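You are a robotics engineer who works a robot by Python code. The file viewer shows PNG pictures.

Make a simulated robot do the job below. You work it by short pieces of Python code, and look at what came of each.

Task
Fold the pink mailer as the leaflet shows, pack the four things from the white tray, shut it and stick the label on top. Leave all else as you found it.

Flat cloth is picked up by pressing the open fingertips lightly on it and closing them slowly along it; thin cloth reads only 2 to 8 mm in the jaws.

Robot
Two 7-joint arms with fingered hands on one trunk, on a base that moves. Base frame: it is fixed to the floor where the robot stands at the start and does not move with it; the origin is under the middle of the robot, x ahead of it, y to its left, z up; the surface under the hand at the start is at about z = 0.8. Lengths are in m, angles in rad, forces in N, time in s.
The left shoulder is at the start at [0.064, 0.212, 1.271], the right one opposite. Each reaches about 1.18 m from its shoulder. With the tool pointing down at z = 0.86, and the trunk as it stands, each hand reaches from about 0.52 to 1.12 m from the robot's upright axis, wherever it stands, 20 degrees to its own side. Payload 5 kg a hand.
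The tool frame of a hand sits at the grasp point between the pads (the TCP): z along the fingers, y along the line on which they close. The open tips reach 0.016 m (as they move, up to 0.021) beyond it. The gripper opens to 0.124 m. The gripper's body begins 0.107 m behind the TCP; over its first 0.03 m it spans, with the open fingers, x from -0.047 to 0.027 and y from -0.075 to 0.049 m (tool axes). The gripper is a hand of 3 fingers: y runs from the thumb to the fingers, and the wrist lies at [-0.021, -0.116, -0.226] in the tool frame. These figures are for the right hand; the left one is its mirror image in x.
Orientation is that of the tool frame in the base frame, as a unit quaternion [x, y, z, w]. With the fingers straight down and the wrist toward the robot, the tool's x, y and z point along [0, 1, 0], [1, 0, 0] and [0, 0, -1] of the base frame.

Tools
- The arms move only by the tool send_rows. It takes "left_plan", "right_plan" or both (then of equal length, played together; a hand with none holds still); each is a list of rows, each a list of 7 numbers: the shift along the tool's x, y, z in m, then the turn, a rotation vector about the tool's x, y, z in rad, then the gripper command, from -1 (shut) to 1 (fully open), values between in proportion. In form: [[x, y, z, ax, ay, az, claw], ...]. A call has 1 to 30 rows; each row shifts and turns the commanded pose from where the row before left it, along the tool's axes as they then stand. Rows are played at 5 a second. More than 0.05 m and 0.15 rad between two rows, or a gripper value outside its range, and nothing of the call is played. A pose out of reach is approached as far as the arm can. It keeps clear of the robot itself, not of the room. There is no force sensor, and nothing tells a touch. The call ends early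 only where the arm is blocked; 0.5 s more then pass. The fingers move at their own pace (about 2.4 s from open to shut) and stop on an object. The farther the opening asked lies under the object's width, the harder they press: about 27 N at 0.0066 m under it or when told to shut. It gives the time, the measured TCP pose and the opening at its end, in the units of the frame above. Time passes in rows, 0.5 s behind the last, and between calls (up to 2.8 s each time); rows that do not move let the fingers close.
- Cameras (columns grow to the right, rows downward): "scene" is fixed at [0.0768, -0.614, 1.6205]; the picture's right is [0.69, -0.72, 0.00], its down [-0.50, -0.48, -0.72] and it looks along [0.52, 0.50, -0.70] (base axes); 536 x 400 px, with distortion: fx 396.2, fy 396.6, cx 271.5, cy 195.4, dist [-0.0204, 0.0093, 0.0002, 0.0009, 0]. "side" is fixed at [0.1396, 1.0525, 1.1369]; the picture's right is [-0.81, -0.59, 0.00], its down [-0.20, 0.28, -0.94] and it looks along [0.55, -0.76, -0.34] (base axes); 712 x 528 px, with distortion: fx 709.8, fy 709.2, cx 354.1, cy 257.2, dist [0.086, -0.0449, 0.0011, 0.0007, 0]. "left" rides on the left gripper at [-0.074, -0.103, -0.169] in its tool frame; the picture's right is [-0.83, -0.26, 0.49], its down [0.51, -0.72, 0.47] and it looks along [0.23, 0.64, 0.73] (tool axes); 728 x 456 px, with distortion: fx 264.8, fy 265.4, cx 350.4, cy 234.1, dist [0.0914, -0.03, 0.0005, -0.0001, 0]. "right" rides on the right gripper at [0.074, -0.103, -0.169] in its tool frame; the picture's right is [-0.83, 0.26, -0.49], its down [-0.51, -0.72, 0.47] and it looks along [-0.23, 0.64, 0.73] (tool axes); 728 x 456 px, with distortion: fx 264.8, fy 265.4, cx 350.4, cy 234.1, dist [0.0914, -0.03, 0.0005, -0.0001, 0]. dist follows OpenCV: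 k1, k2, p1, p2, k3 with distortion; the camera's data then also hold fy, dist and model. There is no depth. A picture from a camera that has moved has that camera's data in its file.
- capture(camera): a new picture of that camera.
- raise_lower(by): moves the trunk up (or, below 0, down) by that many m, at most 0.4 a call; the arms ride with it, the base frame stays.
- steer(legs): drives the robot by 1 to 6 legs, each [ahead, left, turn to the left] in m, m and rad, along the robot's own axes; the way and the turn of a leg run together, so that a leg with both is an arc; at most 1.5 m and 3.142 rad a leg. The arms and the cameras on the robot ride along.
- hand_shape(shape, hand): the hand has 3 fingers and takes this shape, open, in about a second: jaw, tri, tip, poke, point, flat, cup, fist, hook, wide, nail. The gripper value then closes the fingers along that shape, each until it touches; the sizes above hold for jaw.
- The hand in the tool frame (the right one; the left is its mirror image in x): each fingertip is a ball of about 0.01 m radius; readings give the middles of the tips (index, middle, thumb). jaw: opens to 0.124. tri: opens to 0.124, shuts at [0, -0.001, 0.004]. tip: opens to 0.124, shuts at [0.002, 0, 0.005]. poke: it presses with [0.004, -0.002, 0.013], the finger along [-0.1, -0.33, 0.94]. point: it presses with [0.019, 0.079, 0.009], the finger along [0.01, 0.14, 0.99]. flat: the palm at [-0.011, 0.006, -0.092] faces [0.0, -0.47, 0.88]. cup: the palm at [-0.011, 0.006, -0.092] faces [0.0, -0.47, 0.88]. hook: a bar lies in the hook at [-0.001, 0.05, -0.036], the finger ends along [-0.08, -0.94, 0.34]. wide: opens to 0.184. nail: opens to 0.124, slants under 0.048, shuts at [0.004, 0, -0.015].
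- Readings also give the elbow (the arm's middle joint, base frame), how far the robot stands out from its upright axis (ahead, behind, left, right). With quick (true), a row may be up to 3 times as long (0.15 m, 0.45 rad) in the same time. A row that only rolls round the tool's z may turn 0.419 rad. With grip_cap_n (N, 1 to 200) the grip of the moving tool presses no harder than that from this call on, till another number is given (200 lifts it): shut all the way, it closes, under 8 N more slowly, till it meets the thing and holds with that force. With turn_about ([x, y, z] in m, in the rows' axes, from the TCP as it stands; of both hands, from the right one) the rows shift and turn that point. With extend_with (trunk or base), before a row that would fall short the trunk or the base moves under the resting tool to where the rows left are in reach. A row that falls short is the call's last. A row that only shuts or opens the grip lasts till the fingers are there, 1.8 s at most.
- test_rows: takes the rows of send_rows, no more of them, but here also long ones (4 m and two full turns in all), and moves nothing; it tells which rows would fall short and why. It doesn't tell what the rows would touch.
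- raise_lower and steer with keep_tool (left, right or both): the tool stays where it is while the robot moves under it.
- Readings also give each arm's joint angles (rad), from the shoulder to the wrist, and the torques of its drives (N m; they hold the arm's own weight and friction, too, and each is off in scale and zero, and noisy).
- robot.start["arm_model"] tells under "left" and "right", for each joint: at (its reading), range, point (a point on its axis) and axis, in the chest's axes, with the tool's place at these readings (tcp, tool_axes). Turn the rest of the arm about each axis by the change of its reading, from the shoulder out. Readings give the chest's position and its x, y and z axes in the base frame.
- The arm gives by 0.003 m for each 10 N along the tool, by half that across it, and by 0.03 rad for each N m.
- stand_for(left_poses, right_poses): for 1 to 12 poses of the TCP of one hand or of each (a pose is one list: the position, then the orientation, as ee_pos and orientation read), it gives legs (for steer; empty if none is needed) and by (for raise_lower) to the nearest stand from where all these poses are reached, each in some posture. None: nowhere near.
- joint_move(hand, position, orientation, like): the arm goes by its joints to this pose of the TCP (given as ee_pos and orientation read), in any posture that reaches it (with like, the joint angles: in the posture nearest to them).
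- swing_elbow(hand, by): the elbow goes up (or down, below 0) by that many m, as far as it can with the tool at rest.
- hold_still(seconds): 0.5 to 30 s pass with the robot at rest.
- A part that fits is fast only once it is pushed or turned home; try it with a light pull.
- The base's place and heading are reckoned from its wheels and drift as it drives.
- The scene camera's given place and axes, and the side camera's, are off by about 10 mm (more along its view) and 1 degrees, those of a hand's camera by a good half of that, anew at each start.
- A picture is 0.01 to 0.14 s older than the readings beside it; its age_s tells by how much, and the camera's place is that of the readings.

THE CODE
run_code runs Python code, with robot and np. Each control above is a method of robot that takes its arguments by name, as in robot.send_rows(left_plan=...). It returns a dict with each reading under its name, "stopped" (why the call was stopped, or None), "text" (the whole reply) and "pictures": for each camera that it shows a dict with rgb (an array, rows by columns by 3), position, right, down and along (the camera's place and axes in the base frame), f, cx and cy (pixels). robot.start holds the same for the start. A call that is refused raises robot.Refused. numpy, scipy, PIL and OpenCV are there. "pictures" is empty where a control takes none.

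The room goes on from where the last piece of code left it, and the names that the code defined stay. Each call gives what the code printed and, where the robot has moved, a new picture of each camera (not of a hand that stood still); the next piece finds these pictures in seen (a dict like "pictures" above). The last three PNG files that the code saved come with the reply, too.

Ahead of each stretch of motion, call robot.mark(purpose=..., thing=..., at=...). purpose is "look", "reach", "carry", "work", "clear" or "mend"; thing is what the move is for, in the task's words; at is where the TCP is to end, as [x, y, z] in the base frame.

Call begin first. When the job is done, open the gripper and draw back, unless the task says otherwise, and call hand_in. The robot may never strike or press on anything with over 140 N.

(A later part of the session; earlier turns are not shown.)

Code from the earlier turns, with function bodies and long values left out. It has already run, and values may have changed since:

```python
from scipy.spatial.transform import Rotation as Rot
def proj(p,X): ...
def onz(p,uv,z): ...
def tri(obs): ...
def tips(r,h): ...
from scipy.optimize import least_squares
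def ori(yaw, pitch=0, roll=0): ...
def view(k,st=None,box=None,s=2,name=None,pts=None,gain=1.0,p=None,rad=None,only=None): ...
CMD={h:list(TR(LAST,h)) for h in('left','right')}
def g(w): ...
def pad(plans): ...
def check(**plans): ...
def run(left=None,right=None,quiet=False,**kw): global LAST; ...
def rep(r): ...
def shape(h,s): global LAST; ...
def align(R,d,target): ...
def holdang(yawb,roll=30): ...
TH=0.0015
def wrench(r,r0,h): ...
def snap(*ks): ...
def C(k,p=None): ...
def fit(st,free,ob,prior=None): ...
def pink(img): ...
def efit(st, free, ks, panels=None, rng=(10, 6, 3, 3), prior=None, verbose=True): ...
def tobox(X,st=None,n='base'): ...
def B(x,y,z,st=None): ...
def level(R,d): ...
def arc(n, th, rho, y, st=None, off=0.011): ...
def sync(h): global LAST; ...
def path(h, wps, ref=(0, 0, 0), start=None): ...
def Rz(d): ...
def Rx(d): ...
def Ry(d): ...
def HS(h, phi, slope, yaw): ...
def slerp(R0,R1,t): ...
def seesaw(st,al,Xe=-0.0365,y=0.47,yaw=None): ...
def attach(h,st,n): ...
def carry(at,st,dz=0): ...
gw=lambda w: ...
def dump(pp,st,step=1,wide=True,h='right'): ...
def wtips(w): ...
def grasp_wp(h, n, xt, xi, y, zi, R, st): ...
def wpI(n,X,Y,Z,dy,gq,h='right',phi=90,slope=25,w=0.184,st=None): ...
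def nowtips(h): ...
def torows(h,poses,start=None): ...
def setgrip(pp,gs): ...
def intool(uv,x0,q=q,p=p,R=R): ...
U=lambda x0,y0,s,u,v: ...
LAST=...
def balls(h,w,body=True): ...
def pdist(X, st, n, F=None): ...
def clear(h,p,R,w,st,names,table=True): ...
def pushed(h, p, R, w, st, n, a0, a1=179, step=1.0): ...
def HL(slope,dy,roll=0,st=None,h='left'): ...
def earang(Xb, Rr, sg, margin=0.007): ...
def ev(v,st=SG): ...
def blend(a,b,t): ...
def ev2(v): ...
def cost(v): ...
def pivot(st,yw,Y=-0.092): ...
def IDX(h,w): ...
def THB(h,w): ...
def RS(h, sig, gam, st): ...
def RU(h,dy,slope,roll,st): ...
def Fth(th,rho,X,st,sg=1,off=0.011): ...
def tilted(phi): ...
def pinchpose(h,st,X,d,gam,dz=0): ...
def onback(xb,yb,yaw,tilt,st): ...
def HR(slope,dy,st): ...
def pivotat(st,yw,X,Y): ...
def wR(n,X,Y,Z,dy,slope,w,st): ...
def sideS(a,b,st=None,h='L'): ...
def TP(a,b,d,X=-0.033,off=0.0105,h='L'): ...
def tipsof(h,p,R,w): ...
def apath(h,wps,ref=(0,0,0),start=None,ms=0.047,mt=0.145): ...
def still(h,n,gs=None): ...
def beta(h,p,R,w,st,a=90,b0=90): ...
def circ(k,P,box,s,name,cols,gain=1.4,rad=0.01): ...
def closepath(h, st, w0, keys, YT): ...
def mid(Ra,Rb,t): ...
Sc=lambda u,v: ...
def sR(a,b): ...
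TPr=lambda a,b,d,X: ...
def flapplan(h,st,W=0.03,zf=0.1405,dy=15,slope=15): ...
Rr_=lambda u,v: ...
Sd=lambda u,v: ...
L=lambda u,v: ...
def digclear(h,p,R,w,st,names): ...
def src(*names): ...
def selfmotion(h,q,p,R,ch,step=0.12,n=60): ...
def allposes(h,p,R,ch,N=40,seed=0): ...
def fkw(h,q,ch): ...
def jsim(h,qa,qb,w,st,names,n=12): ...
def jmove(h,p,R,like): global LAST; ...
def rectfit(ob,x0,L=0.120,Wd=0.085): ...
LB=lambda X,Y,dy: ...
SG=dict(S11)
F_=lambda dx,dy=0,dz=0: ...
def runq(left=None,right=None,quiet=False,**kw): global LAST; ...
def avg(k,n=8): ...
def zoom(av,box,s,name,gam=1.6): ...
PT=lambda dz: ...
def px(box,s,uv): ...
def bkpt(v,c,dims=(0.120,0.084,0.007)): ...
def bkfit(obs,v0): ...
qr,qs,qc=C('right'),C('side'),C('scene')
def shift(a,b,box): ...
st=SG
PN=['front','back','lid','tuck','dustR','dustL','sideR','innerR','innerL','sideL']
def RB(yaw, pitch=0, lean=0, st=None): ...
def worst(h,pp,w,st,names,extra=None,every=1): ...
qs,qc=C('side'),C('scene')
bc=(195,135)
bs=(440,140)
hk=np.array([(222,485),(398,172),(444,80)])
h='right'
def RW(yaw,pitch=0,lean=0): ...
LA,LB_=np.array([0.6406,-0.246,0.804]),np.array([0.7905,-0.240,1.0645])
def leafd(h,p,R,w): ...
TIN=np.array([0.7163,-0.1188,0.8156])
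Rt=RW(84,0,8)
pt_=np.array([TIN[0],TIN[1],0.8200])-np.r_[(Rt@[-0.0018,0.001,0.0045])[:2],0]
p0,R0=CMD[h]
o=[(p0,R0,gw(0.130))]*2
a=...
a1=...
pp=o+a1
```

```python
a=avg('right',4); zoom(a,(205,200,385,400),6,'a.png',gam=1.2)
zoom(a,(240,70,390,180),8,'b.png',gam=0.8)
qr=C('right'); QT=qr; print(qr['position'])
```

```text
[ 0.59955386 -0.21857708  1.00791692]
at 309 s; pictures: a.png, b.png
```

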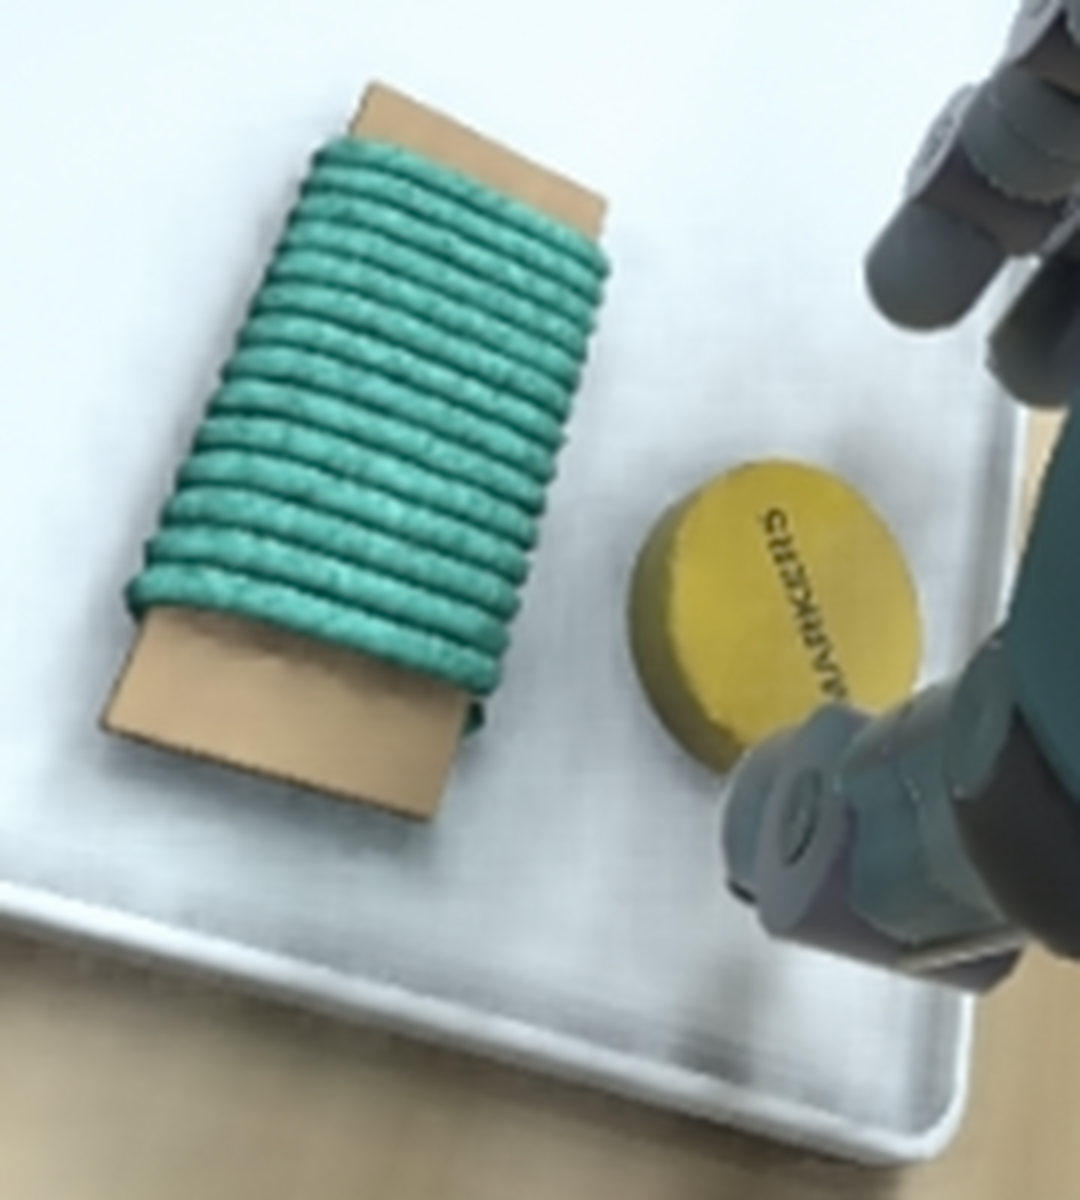

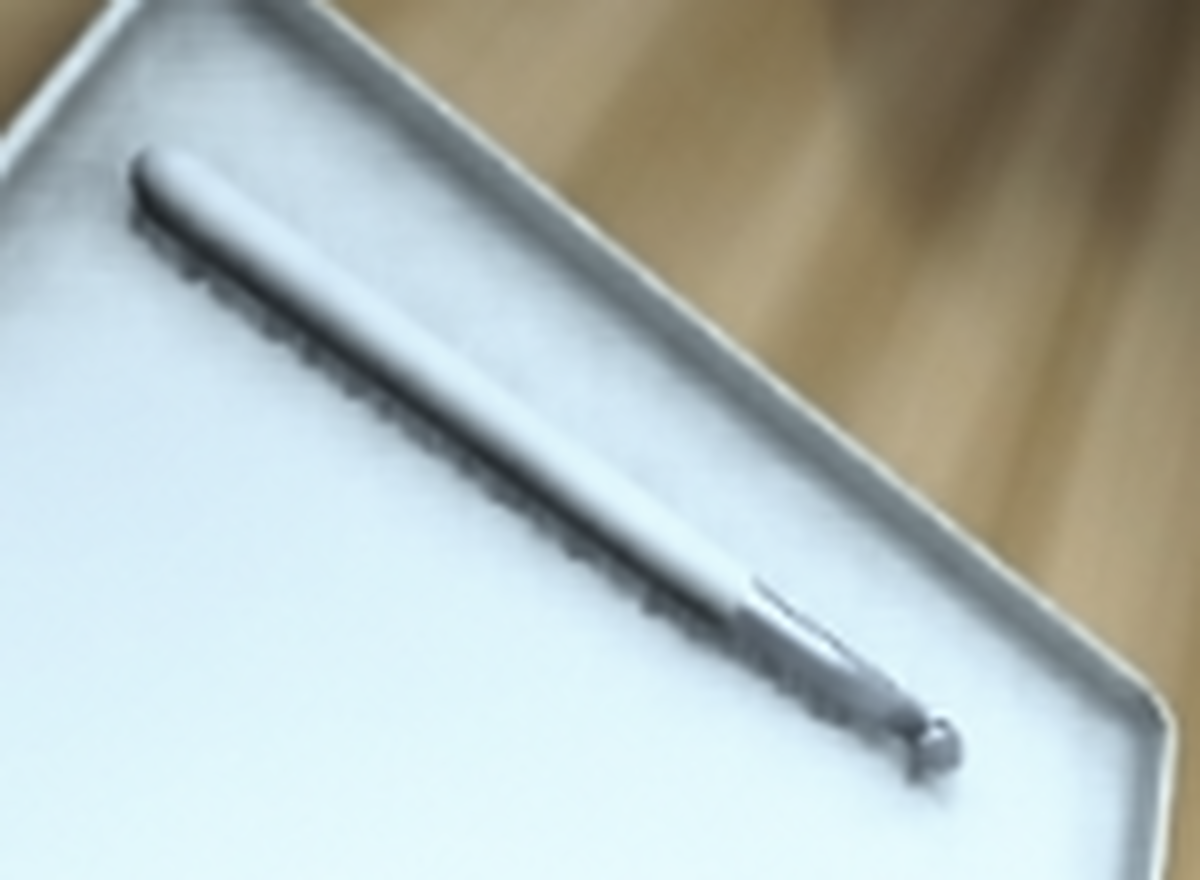

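```python
b1=(205,200); b2=(240,70)
top=[(775,458),(850,487),(905,560),(921,640),(672,580),(690,500),(700,690),(740,745)]
bot=[(628,610),(645,690),(690,752),(645,535)]
def cf(v):
    Pt=onz(qr,[px(b1,6,u) for u in top],v[3]); Pb=onz(qr,[px(b1,6,u) for u in bot],0.8035)
    return np.r_[np.linalg.norm(Pt[:,:2]-v[:2],axis=1)-v[2],np.linalg.norm(Pb[:,:2]-v[:2],axis=1)-v[2]]*1000
s=least_squares(cf,[0.716,-0.119,0.023,0.8156],x_scale=0.001); print(s.x,np.round(s.fun,1))
print('card',np.round(onz(qr,[px(b1,6,u) for u in [(372,80),(608,203),(433,815),(101,720)]],0.8125),4))
print('yarn edges',np.round(onz(qr,[px(b1,6,u) for u in [(316,158),(128,600),(610,268),(497,680)]],0.814),4))
print('rim',np.round(onz(qr,[px(b1,6,u) for u in [(0,900),(880,1140),(960,1050),(1018,500)]],0.8125),4))
print('hook',np.round(onz(qr,[px(b2,8,u) for u in [(155,178),(740,603),(938,745)]],0.8088),4))
print('tray',np.round(onz(qr,[(58,304),(264,60),(387,160),(361,392)],0.8125),4))
print('tips vs picture',proj(qr,tips(LAST,'right')),px(b1,6,(920,275)))
```

```text
[ 0.71313944 -0.12032781  0.02255355  0.8150623 ] [-0.1 -0.4 -0.   0.2 -0.4  0.7 -0.5  0.4 -0.1 -0.1  0.   0.2]
card [[ 0.625  -0.0751  0.8125]
 [ 0.6645 -0.0728  0.8125]
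 [ 0.6709 -0.1646  0.8125]
 [ 0.6314 -0.1674  0.8125]]
yarn edges [[ 0.6231 -0.0923  0.814 ]
 [ 0.6279 -0.1553  0.814 ]
 [ 0.6678 -0.0843  0.814 ]
 [ 0.6723 -0.1476  0.814 ]]
rim [[ 0.6307 -0.186   0.8125]
 [ 0.7442 -0.1809  0.8125]
 [ 0.7555 -0.1674  0.8125]
 [ 0.7527 -0.0829  0.8125]]
hook [[0.5627 0.0621 0.8088]
 [0.6583 0.0701 0.8088]
 [0.6983 0.0734 0.8088]]
tray [[ 0.5595 -0.1856  0.8125]
 [ 0.5476  0.1111  0.8125]
 [ 0.7438  0.1213  0.8125]
 [ 0.7541 -0.1801  0.8125]]
tips vs picture [[359.80938145 246.15278717]
 [381.47743913 258.91219155]
 [343.55590408 337.5813139 ]] [357.91666667 245.41666667]
at 309 s; pictures: none, as the robot has not moved
```

```python
h='right'
pg=np.array([0.7125,-0.1218,0.8196])
a=apath(h,[(3,pg,Rt,None)])
b=[(pg,Rt,gw(0.036))]*3
c=apath(h,[(3,pg+[-0.008,0.006,0.030],Rt,None)],start=b[-1])
robot.mark(purpose='reach',thing='tin of markers',at=[float(v) for v in pg])
r=run(right=a+b+c,grip_cap_n=15)
snap()
view('right',box=(205,180,425,400),s=5,name='a.png',gain=1.2)
view('side',box=(420,90,580,230),s=7,name='b.png')
```

```text
t 311.4 chest [-0.1329, 0.348, 1.2784]
left wide pos [0.5315 0.5053 0.8343] ypr [  1.2   0.2 -75.9] dev mm [-0.   0.4 -0.7] deg [ 0.14 -0.05 -0.12] w 0.1599
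   tips [[-0.009, 0.0892, -0.0079], [0.0158, 0.0901, -0.0066], [0.0011, -0.0911, -0.009]] world [[0.6205, 0.5129, 0.845], [0.6213, 0.5177, 0.8207], [0.4402, 0.5121, 0.8353]]
   q [0.583, 0.632, -0.307, 1.637, 1.847, -0.632, 0.168] tau [24.52, 22.69, 11.88, 13.5, 1.32, 0.73, -0.14] elbow [-0.0175, 0.8294, 0.8843]
right wide pos [ 0.7026 -0.1158  0.8493] ypr [84.1  0.7 -7.8] dev mm [-1.9  0.  -0.3] deg [-0.07  0.19  0.13] w 0.0378
   tips [[0.0092, 0.028, 0.0042], [-0.0162, 0.0268, 0.0049], [0.0011, -0.03, 0.0023]] world [[0.6969, -0.087, 0.8443], [0.7219, -0.0908, 0.847], [0.6988, -0.1455, 0.8465]]
   q [1.587, 0.665, -0.988, 0.6, 1.803, -1.417, -1.744] tau [45.97, 5.06, 6.82, 6.12, 1.64, 0.15, -0.47] elbow [0.2537, -0.1358, 1.1309]
at 311 s; pictures: scene, right, side, a.png, b.png
```

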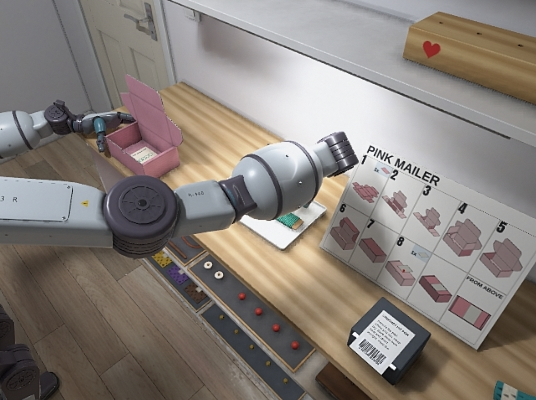

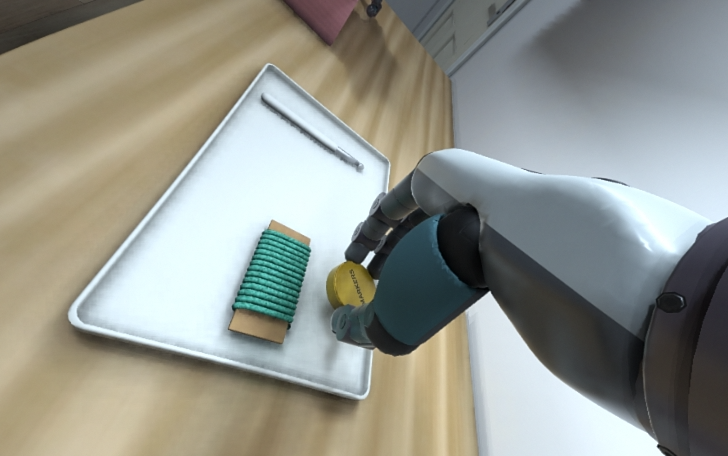

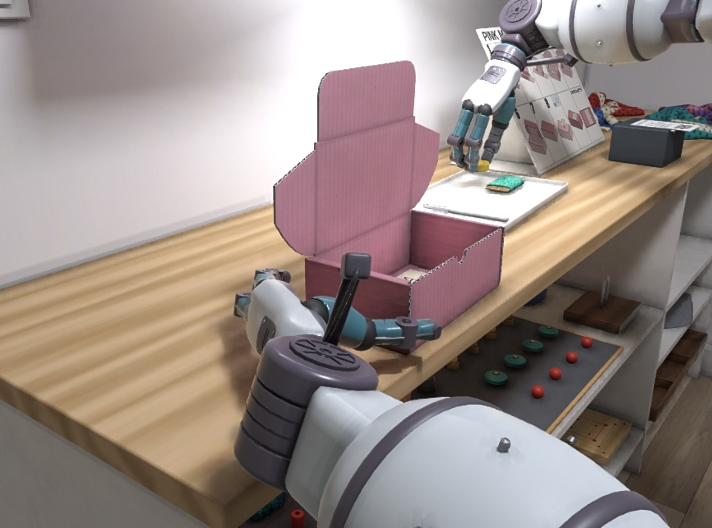

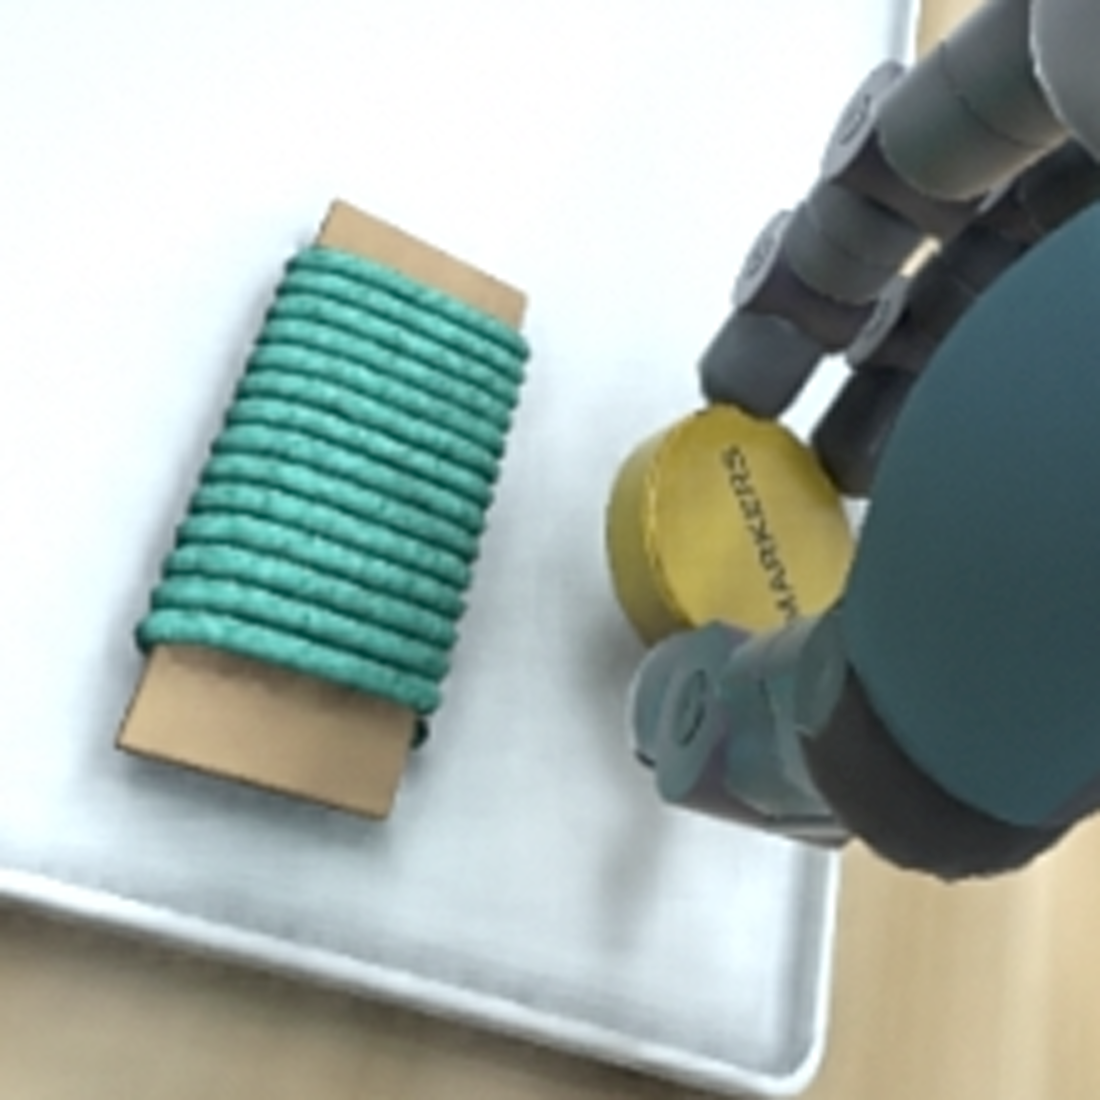

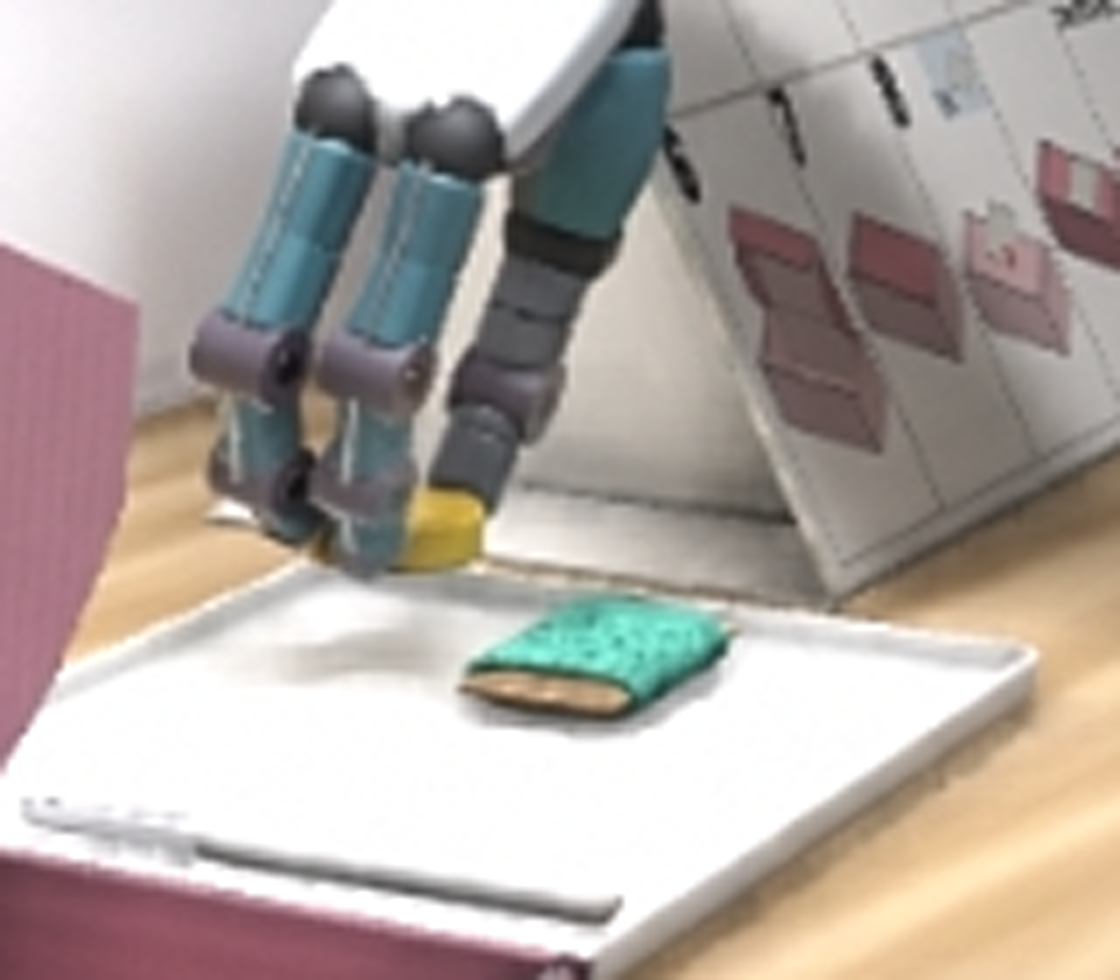

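```python
h='right'
TINP=np.array([[-0.0018+0.0226*np.cos(t),-0.001+0.0226*np.sin(t),z+0.14*0.0226*np.cos(t)*-1] for t in np.linspace(0,6.28,16) for z in (0.005,0.0165)])
for X,Y,pit,lean,yaw in [(0.010,-0.048,-8,10,88),(0.012,-0.050,-10,12,86),(0.008,-0.046,-6,9,88)]:
    Re=RB(yaw,pit,lean); pe=B(X,Y,0.030,st)
    print(X,Y,pit,lean,'tin zmin',(pe+TINP@Re.T)[:,2].min().round(4),np.round(pe+wtips(0.038)@Re.T,4)[:,2],{k:v for k,v in clear(h,pe,Re,0.052,st,PN,False).items() if v[0]<0.03})
```

```text
0.01 -0.048 -8 10 tin zmin 0.8118 [0.8214 0.8247 0.8324] {'back': (0.0211, 'm2'), 'lid': (0.0245, 'palm'), 'tuck': (0.0213, 'wrist'), 'sideR': (0.0102, 't1'), 'innerR': (0.0037, 't1')}
0.012 -0.05 -10 12 tin zmin 0.8112 [0.8205 0.8245 0.8331] {'back': (0.0175, 'm2'), 'lid': (0.0232, 'm0'), 'tuck': (0.0274, 'wrist'), 'sideR': (0.0092, 't1'), 'innerR': (0.0027, 't1')}
0.008 -0.046 -6 9 tin zmin 0.8124 [0.8225 0.8254 0.8314] {'back': (0.0234, 'm2'), 'lid': (0.0252, 'palm'), 'tuck': (0.0213, 'wrist'), 'dustR': (0.0287, 'wrist'), 'sideR': (0.011, 't1'), 'innerR': (0.0045, 't1')}
at 311 s; pictures: none, as the robot has not moved
```

```python
X,Y=0.015,-0.042
Re=RB(88,-7,10.5); pe=B(X,Y,0.0285,st)
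print('tin zmin',(pe+TINP@Re.T)[:,2].min().round(4),np.round(pe+wtips(0.038)@Re.T,4)[:,2],{k:v for k,v in clear(h,pe,Re,0.052,st,PN,False).items() if v[0]<0.03})
pp=apath(h,[(3,(0.665,-0.06,0.895),RW(85,0,8),None),(7,B(0.000,-0.22,0.122,st),RB(87,-2,9),None),(4,B(0.004,-0.062,0.118,st),RB(88,-6,10.5),None),(2,B(X-0.003,Y+0.001,0.088,st),Re,None),(3,pe,Re,None)])
worst(h,pp[8:],0.04,st,PN,TINP)
check(right=pp)
c=[min(v[0] for v in clear(h,p,R,0.04,st,PN,False).values()) for p,R,_ in pp]
if min(c)>0.008:
    robot.mark(purpose='carry',thing='tin of markers',at=[float(v) for v in pe])
    r=run(right=pp)
    snap()
    view('right',box=(150,80,520,456),s=3,name='a.png',gain=1.5)
    view('side',st=SG,box=(250,0,600,380),s=3,name='b.png')
```

```text
tin zmin 0.8106 [0.8203 0.8239 0.8304] {'back': (0.0162, 'm2'), 'lid': (0.0206, 'palm'), 'tuck': (0.0174, 'wrist'), 'dustR': (0.0274, 'wrist'), 'sideR': (0.0157, 't1'), 'innerR': (0.0092, 't1')}
0 [0.541 0.147 0.922] [88. -1. -9.] [('dustR', 0.0395, 'm0'), ('lid', 0.0947, 'm0'), ('tuck', 0.1032, 'm0')]  load dustR 0.0841 zmin 0.9053
1 [0.535 0.181 0.922] [89. -2. -9.] [('dustR', 0.0301, 'm1'), ('lid', 0.0656, 'm0'), ('tuck', 0.0748, 'm0')]  load dustR 0.0580 zmin 0.9058
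2 [0.535 0.216 0.922] [89. -2. -9.] [('dustR', 0.0263, 'm2'), ('lid', 0.0397, 'm0'), ('tuck', 0.0486, 'm0')]  load dustR 0.0361 zmin 0.9054
3 [0.535 0.254 0.922] [ 89.  -3. -10.] [('dustR', 0.0263, 'm2'), ('lid', 0.0291, 'm1'), ('sideR', 0.0299, 'i2')]  load dustR 0.0273 zmin 0.9047
4 [0.535 0.289 0.921] [ 89.  -4. -10.] [('lid', 0.0259, 'm2'), ('dustR', 0.0282, 'm2'), ('tuck', 0.0298, 'palm')]  load dustR 0.0271 zmin 0.9036
5 [0.535 0.319 0.92 ] [ 89.  -5. -10.] [('lid', 0.0252, 'm2'), ('tuck', 0.0296, 'palm'), ('sideR', 0.0338, 't2')]  load lid 0.0266 zmin 0.9022
6 [0.535 0.339 0.918] [ 90.  -6. -10.] [('lid', 0.0246, 'm2'), ('tuck', 0.0292, 'palm'), ('innerR', 0.0332, 't2')]  load lid 0.0260 zmin 0.9004
7 [0.538 0.354 0.907] [ 90.  -6. -10.] [('lid', 0.0213, 'm2'), ('tuck', 0.0256, 'palm'), ('innerR', 0.0287, 't2')]  load lid 0.0227 zmin 0.8890
8 [0.542 0.361 0.888] [ 90.  -7. -10.] [('lid', 0.0176, 'm2'), ('back', 0.0191, 'm2'), ('innerR', 0.0218, 't2')]  load back 0.0190 zmin 0.8701
9 [0.543 0.36  0.867] [ 90.  -7. -10.] [('innerR', 0.0167, 't2'), ('back', 0.0168, 'm2'), ('lid', 0.0181, 'm2')]  load back 0.0183 zmin 0.8484
10 [0.544 0.36  0.843] [ 90.  -7. -10.] [('innerR', 0.0132, 't1'), ('back', 0.0166, 'm2'), ('tuck', 0.0187, 'wrist')]  load back 0.0180 zmin 0.8249
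11 [0.545 0.36  0.829] [ 90.  -7. -10.] [('innerR', 0.0119, 't1'), ('back', 0.0165, 'm2'), ('tuck', 0.0174, 'wrist')]  load back 0.0179 zmin 0.8106
right rows 20 max step 0.045 turn 0.018 ik err 0.0000 margin 0.61 elbow [ 0.25 -0.08  1.06] q [ 1.45  0.54 -1.23  1.63  1.27 -1.09 -0.65]
every row is in reach
right fingertips at the last pose, as now bent (base frame): [[0.538, 0.388, 0.819], [0.562, 0.387, 0.824], [0.544, 0.331, 0.829]]
t 315.9 chest [-0.134, 0.3475, 1.2796]
left wide pos [0.5309 0.5052 0.8348] ypr [  1.2   0.2 -75.9] dev mm [-0.6  0.3 -0.2] deg [ 0.14 -0.05 -0.12] w 0.1599
   tips [[-0.009, 0.0892, -0.0079], [0.0158, 0.0901, -0.0066], [0.0011, -0.0911, -0.009]] world [[0.6199, 0.5128, 0.8455], [0.6207, 0.5176, 0.8212], [0.4396, 0.512, 0.8358]]
   q [0.581, 0.63, -0.307, 1.635, 1.848, -0.632, 0.166] tau [23.89, 22.46, 11.92, 13.27, 1.24, 0.85, -0.29] elbow [-0.0175, 0.8294, 0.8843]
right wide pos [0.5437 0.3626 0.8322] ypr [ 89.6  -6.2 -10.5] dev mm [-1.2  2.9  3.2] deg [0.44 0.01 0.13] w 0.0345
   tips [[0.0085, 0.0255, 0.0047], [-0.0154, 0.0281, 0.0047], [-0.0002, -0.0294, 0.0034]] world [[0.5368, 0.3875, 0.8234], [0.5604, 0.3899, 0.8274], [0.5438, 0.333, 0.832]]
   q [1.45, 0.539, -1.232, 1.632, 1.276, -1.089, -0.656] tau [36.26, -0.84, 10.55, 6.47, 0.43, 0.95, -0.44] elbow [0.2583, -0.0792, 1.0599]
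at 316 s; pictures: scene, right, side, a.png, b.png
```

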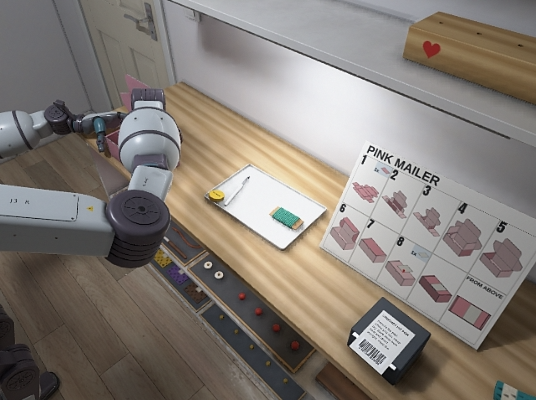

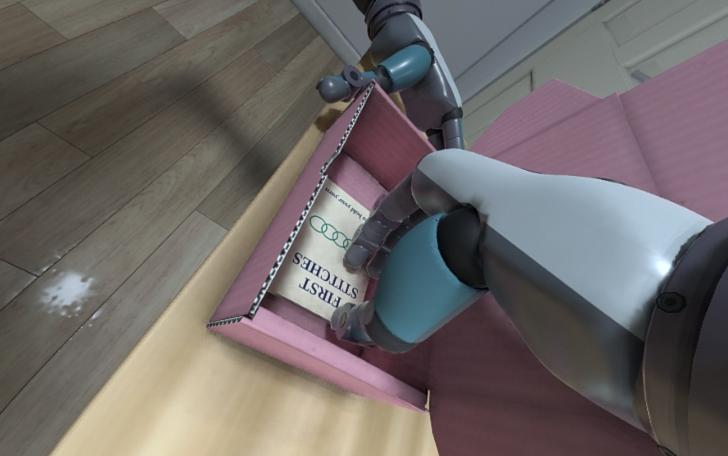

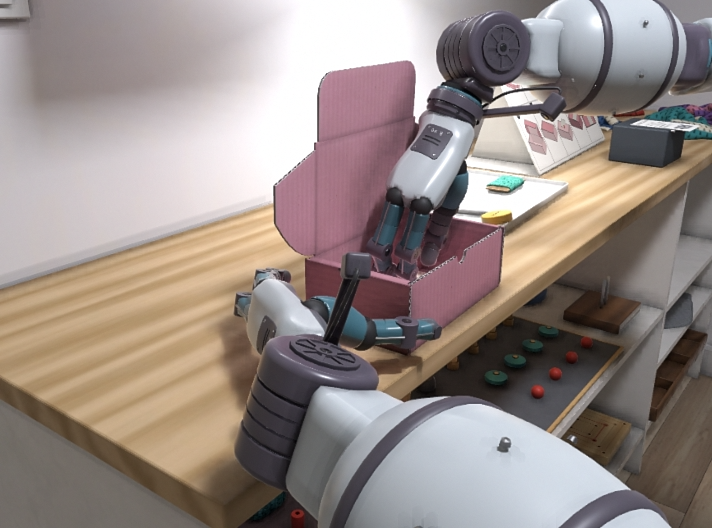

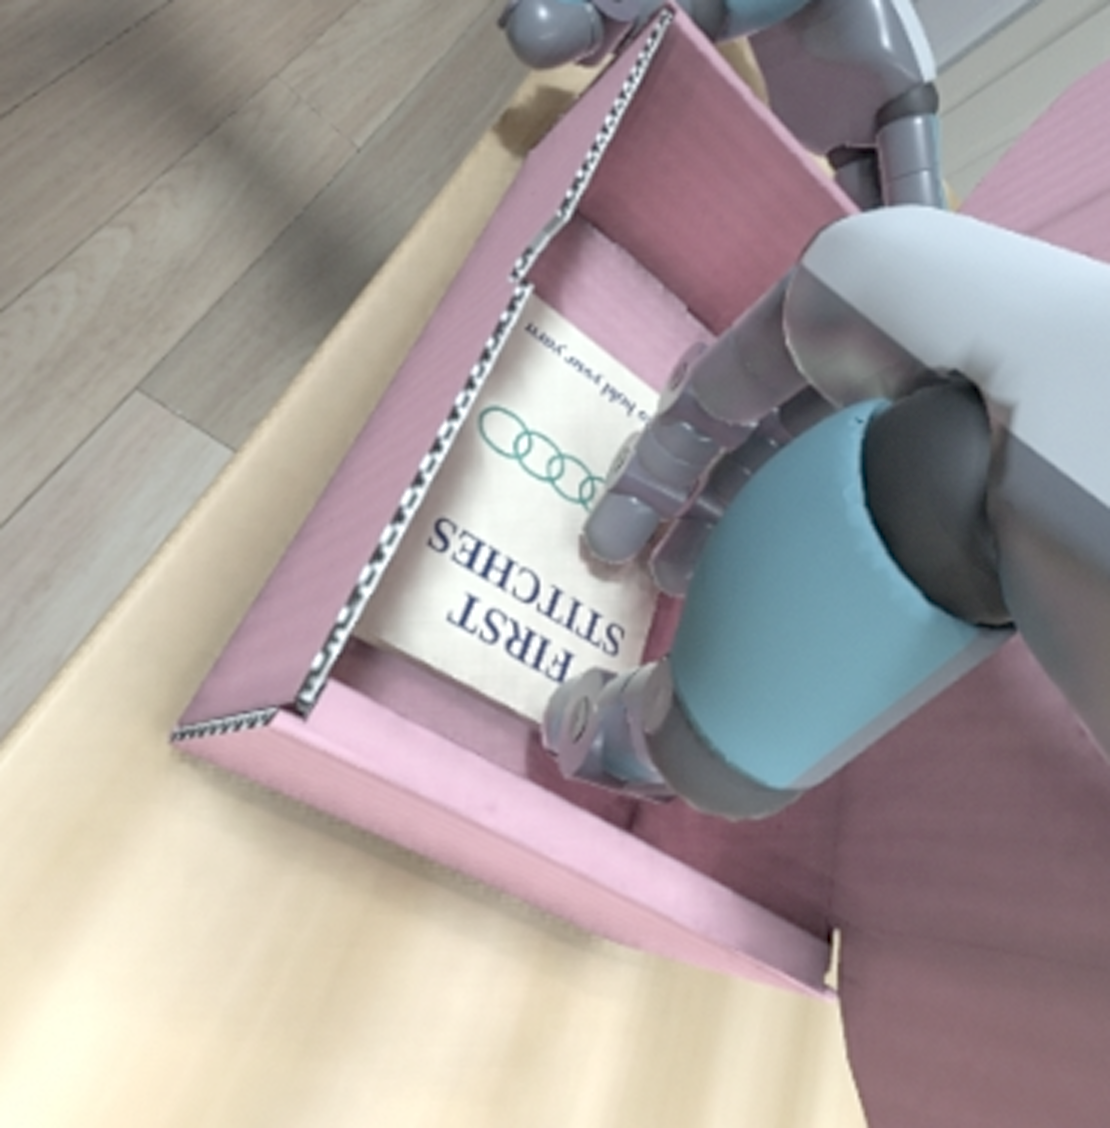

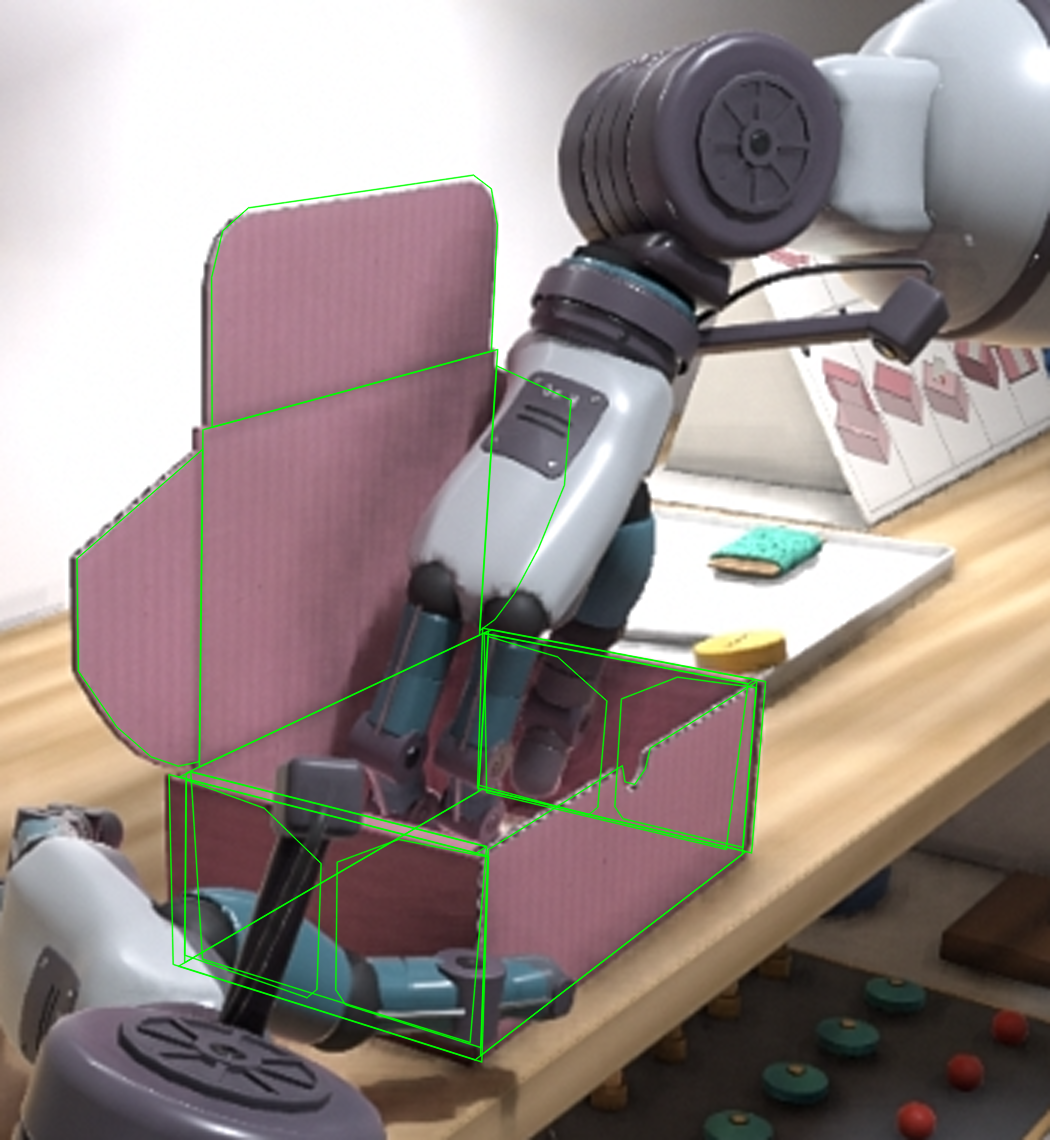

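```python
a=avg('scene',6); zoom(a,(195,155,275,225),14,'a.png',gam=1.0)
a=avg('side',6); zoom(a,(455,190,535,235),14,'b.png',gam=1.0)
```

```text
at 316 s; pictures: a.png, b.png
```

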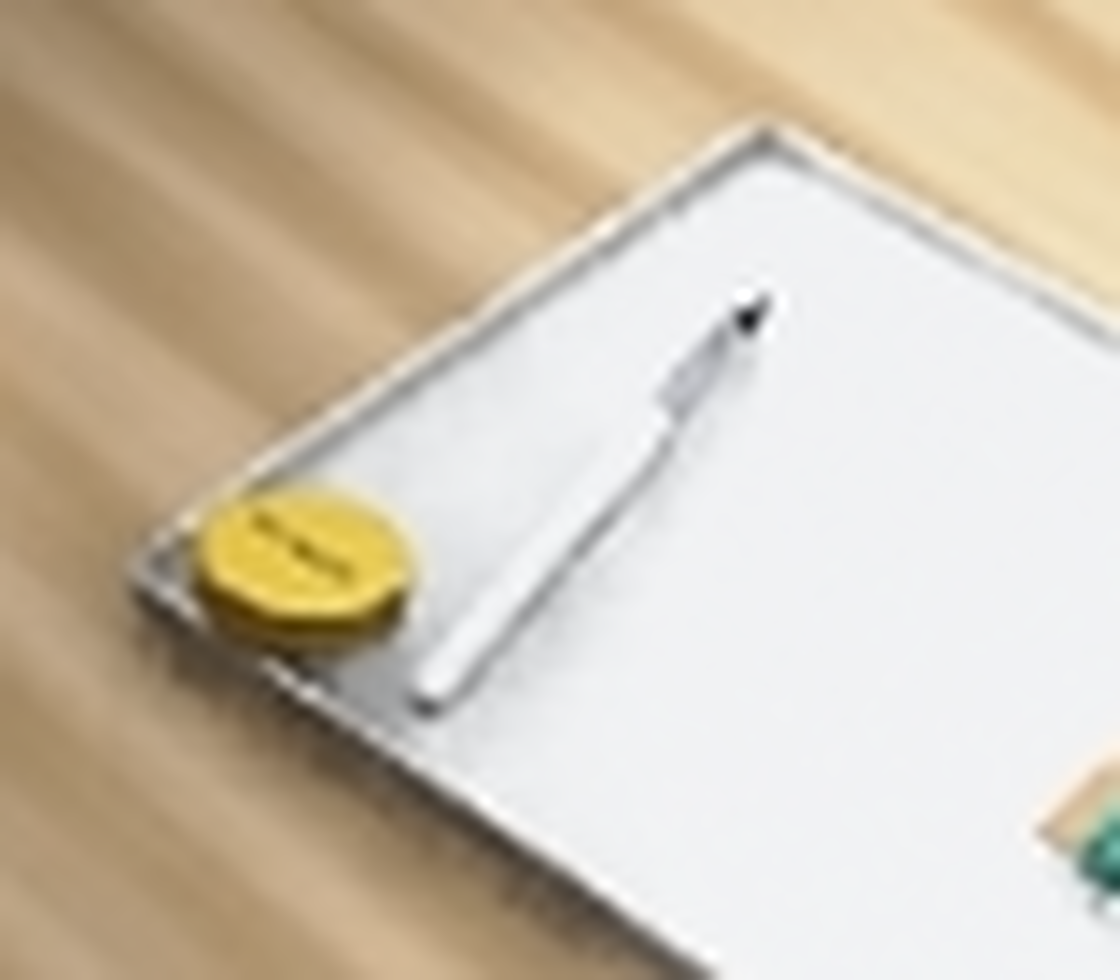

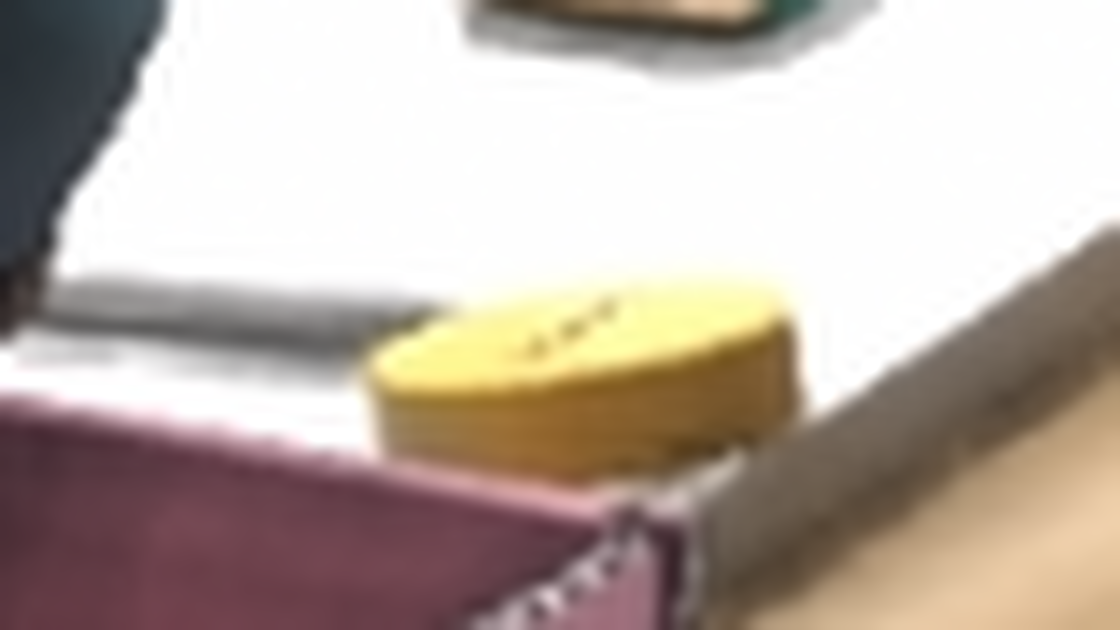

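```python
qs,qc=C('side'),C('scene'); b1=(195,155); b2=(455,190)
X,e=tri([(qc,px(b1,14,(305,550))),(qs,px(b2,14,(580,333)))]); print(X,e)
def circpts(v,dz,n=200):
    Rr=Rot.from_rotvec([v[3],v[4],0]).as_matrix(); t=np.linspace(0,2*np.pi,n)
    return v[:3]+np.c_[0.0228*np.cos(t),0.0228*np.sin(t),np.full(n,dz)]@Rr.T
ob=[(qc,0,[px(b1,14,u) for u in [(193,545),(240,495),(305,484),(380,505),(420,565),(370,608),(295,615),(225,590)]]),
    (qs,0,[px(b2,14,u) for u in [(362,372),(450,312),(600,278),(720,270),(790,297),(720,345),(600,376),(470,398)]]),
    (qc,-0.012,[px(b1,14,u) for u in [(300,655),(370,645)]])]
def f(v): return np.concatenate([[np.linalg.norm(proj(q,circpts(v,dz,600))-u,axis=1).min() for u in U_] for q,dz,U_ in ob])
s=least_squares(f,np.r_[X,0,0.2],x_scale=[.001]*3+[.02]*2,diff_step=None,method='lm'); TV=s.x; print(np.round(TV,4),np.round(s.fun,1))
cb=circpts(TV,-0.012); print('bottom lowest',cb[cb[:,2].argmin()],'nearest',cb[cb[:,0].argmin()])
print('tray',np.round(onz(qc,[px(b1,14,u) for u in [(128,578),(770,118),(300,690),(700,965),(400,385)]],0.8125),4))
print('hook',np.round(onz(qc,[px(b1,14,u) for u in [(432,690),(665,420),(758,305)]],0.8088),4))
print(TH)
```

```text
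[0.57277999 0.08696389 0.82131572] [0.09316438252580272, 0.18271241374737082]
[ 0.5734  0.0871  0.8213 -0.0419  0.2177] [0.2 0.4 0.5 0.2 0.4 0.5 0.4 0.1 0.1 0.2 0.1 0.2 0.1 0.1 0.1 0.5 0.2 0.2]
bottom lowest [0.59266053 0.09082833 0.80454442] nearest [0.54855573 0.08710354 0.81446579]
tray [[ 0.5472  0.1155  0.8125]
 [ 0.7463  0.1274  0.8125]
 [ 0.5505  0.0636  0.8125]
 [ 0.5552 -0.0518  0.8125]
 [ 0.6269  0.1198  0.8125]]
hook [[0.5716 0.0468 0.8088]
 [0.6617 0.0725 0.8088]
 [0.702  0.0853 0.8088]]
0.0015
at 316 s; pictures: none, as the robot has not moved
```

```python
h='right'
p0,R0=CMD[h]
Rt=ori(-5,-3,0)
ph=np.array([0.570,0.0865,0.852])
pp=apath(h,[(3,B(0.008,-0.044,0.104,st),R0,gw(0.045)),(4,B(-0.004,-0.15,0.125,st),RB(68,-5,7),gw(0.062)),(8,(0.562,0.10,0.89),ori(6,-3,0),gw(0.062)),(3,ph,Rt,gw(0.062))])
worst(h,pp,0.06,st,PN,every=2)
check(right=pp)
c=[min(v[0] for v in clear(h,p,R,0.05,st,PN,False).values()) for p,R,_ in pp]
if min(c)>0.008:
    robot.mark(purpose='mend',thing='tin of markers',at=[float(v) for v in ph])
    r=run(right=pp)
    snap(); a=avg('right',4)
    zoom(a,(220,170,440,400),5,'a.png',gam=1.1)
    view('side',box=(420,130,580,250),s=7,name='b.png')
```

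```text
0 [0.543 0.359 0.852] [ 90.  -7. -10.] [('innerR', 0.0065, 't1'), ('sideR', 0.0129, 't1'), ('back', 0.017, 'm2')] 
2 [0.538 0.358 0.904] [ 90.  -7. -10.] [('lid', 0.0205, 'm2'), ('innerR', 0.0243, 't2'), ('tuck', 0.0253, 'palm')] 
4 [0.532 0.314 0.919] [82. -5. -9.] [('lid', 0.0225, 'm2'), ('tuck', 0.025, 'palm'), ('sideR', 0.0374, 't2')] 
6 [0.529 0.251 0.926] [69. -2. -6.] [('lid', 0.0128, 'm0'), ('dustR', 0.0133, 'm0'), ('tuck', 0.0186, 'm0')] 
8 [0.532 0.209 0.923] [56. -2. -5.] [('dustR', -0.0032, 'm0'), ('lid', 0.0382, 'm0'), ('tuck', 0.0493, 'm0')] 
10 [0.54  0.168 0.917] [41. -2. -3.] [('dustR', 0.025, 'i0'), ('lid', 0.0862, 'i0'), ('sideR', 0.0892, 'i2')] 
12 [0.549 0.134 0.908] [25. -2. -1.] [('dustR', 0.0664, 'i0'), ('sideR', 0.1279, 'i2'), ('lid', 0.1303, 'palm')] 
14 [0.558 0.108 0.896] [11. -3. -0.] [('dustR', 0.1026, 'palm'), ('sideR', 0.16, 'i2'), ('lid', 0.1628, 'palm')] 
16 [0.565 0.094 0.878] [ 1. -3.  0.] [('dustR', 0.1202, 'palm'), ('tuck', 0.1633, 'cam'), ('lid', 0.1688, 'cam')] 
18 [0.57  0.086 0.852] [-5. -3.  0.] [('dustR', 0.1196, 'cam'), ('lid', 0.1523, 'cam'), ('tuck', 0.153, 'cam')] 
right rows 19 max step 0.035 turn 0.141 ik err 0.0000 margin 0.61 elbow [ 0.14 -0.22  1.08] q [ 1.31  0.91 -1.07  1.84  0.68 -1.25  0.98]
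every row is in reach
right fingertips at the last pose, as now bent (base frame): [[0.596, 0.093, 0.845], [0.596, 0.069, 0.845], [0.541, 0.09, 0.849]]
at 316 s; pictures: scene, side
```

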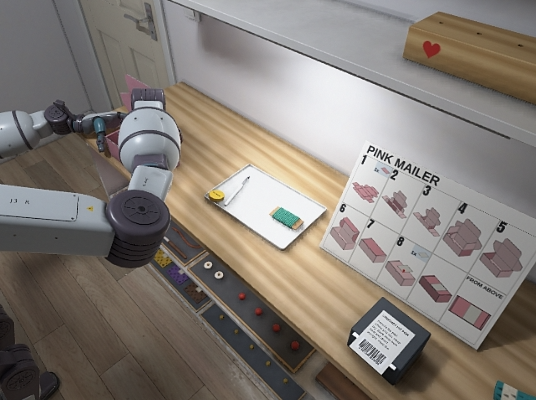

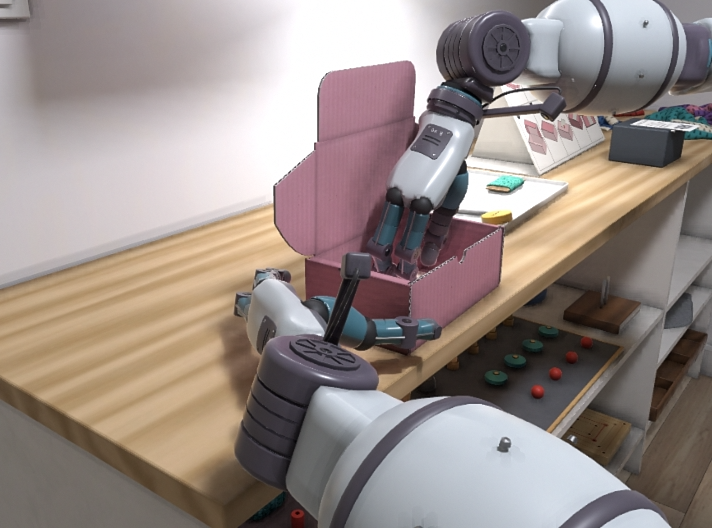

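```python
def minclear(h,pp,w,st,names=None,g2w=None):
    return np.array([min(v[0] for v in clear(h,p,R,w,st,names or PN,False).values()) for p,R,_ in pp])
pp=apath(h,[(3,B(0.006,-0.044,0.104,st),R0,gw(0.045)),(4,B(-0.026,-0.16,0.125,st),RB(68,-5,7),gw(0.062)),(4,(0.520,0.14,0.918),ori(37,-3,-3),gw(0.062)),(4,(0.556,0.098,0.89),ori(6,-3,0),gw(0.062)),(3,ph,Rt,gw(0.062))])
c=minclear(h,pp,0.05,st); print(np.round(c,3))
if min(c)>0.008:
    robot.mark(purpose='mend',thing='tin of markers',at=[float(v) for v in ph])
    r=run(right=pp)
    snap(); a=avg('right',4)
    zoom(a,(220,170,440,400),5,'a.png',gam=1.1)
    view('side',box=(420,130,580,250),s=7,name='b.png')
```

```text
[0.01  0.014 0.023 0.028 0.036 0.032 0.036 0.029 0.022 0.026 0.044 0.062
 0.072 0.084 0.096 0.107 0.114 0.121 0.125 0.12 ]
t 320.4 chest [-0.1335, 0.3476, 1.2801]
left wide pos [0.5314 0.5052 0.8345] ypr [  1.2   0.2 -75.9] dev mm [-0.1  0.3 -0.5] deg [ 0.14 -0.05 -0.12] w 0.1599
   tips [[-0.009, 0.0892, -0.0079], [0.0158, 0.0901, -0.0066], [0.0011, -0.0911, -0.009]] world [[0.6204, 0.5128, 0.8452], [0.6212, 0.5176, 0.8209], [0.4401, 0.512, 0.8355]]
   q [0.581, 0.63, -0.307, 1.635, 1.848, -0.634, 0.164] tau [23.78, 22.56, 11.55, 13.57, 1.22, 0.68, -0.25] elbow [-0.0164, 0.8311, 0.8878]
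right wide pos [0.5699 0.0887 0.8529] ypr [-4.9 -3.   0.1] dev mm [-0.1  2.2  0.9] deg [ 0.11 -0.01  0.05] w 0.0594
   tips [[0.0089, 0.0401, 0.006], [-0.0159, 0.0408, 0.0047], [-0.0011, -0.0412, 0.0043]] world [[0.6103, 0.0942, 0.8448], [0.6089, 0.0694, 0.846], [0.5286, 0.0912, 0.8508]]
   q [1.271, 0.901, -1.025, 1.848, 0.67, -1.264, 0.958] tau [31.85, 9.52, 12.73, 7.17, -0.65, 1.19, -0.37] elbow [0.134, -0.2219, 1.0749]
at 320 s; pictures: scene, right, side, a.png, b.png
```

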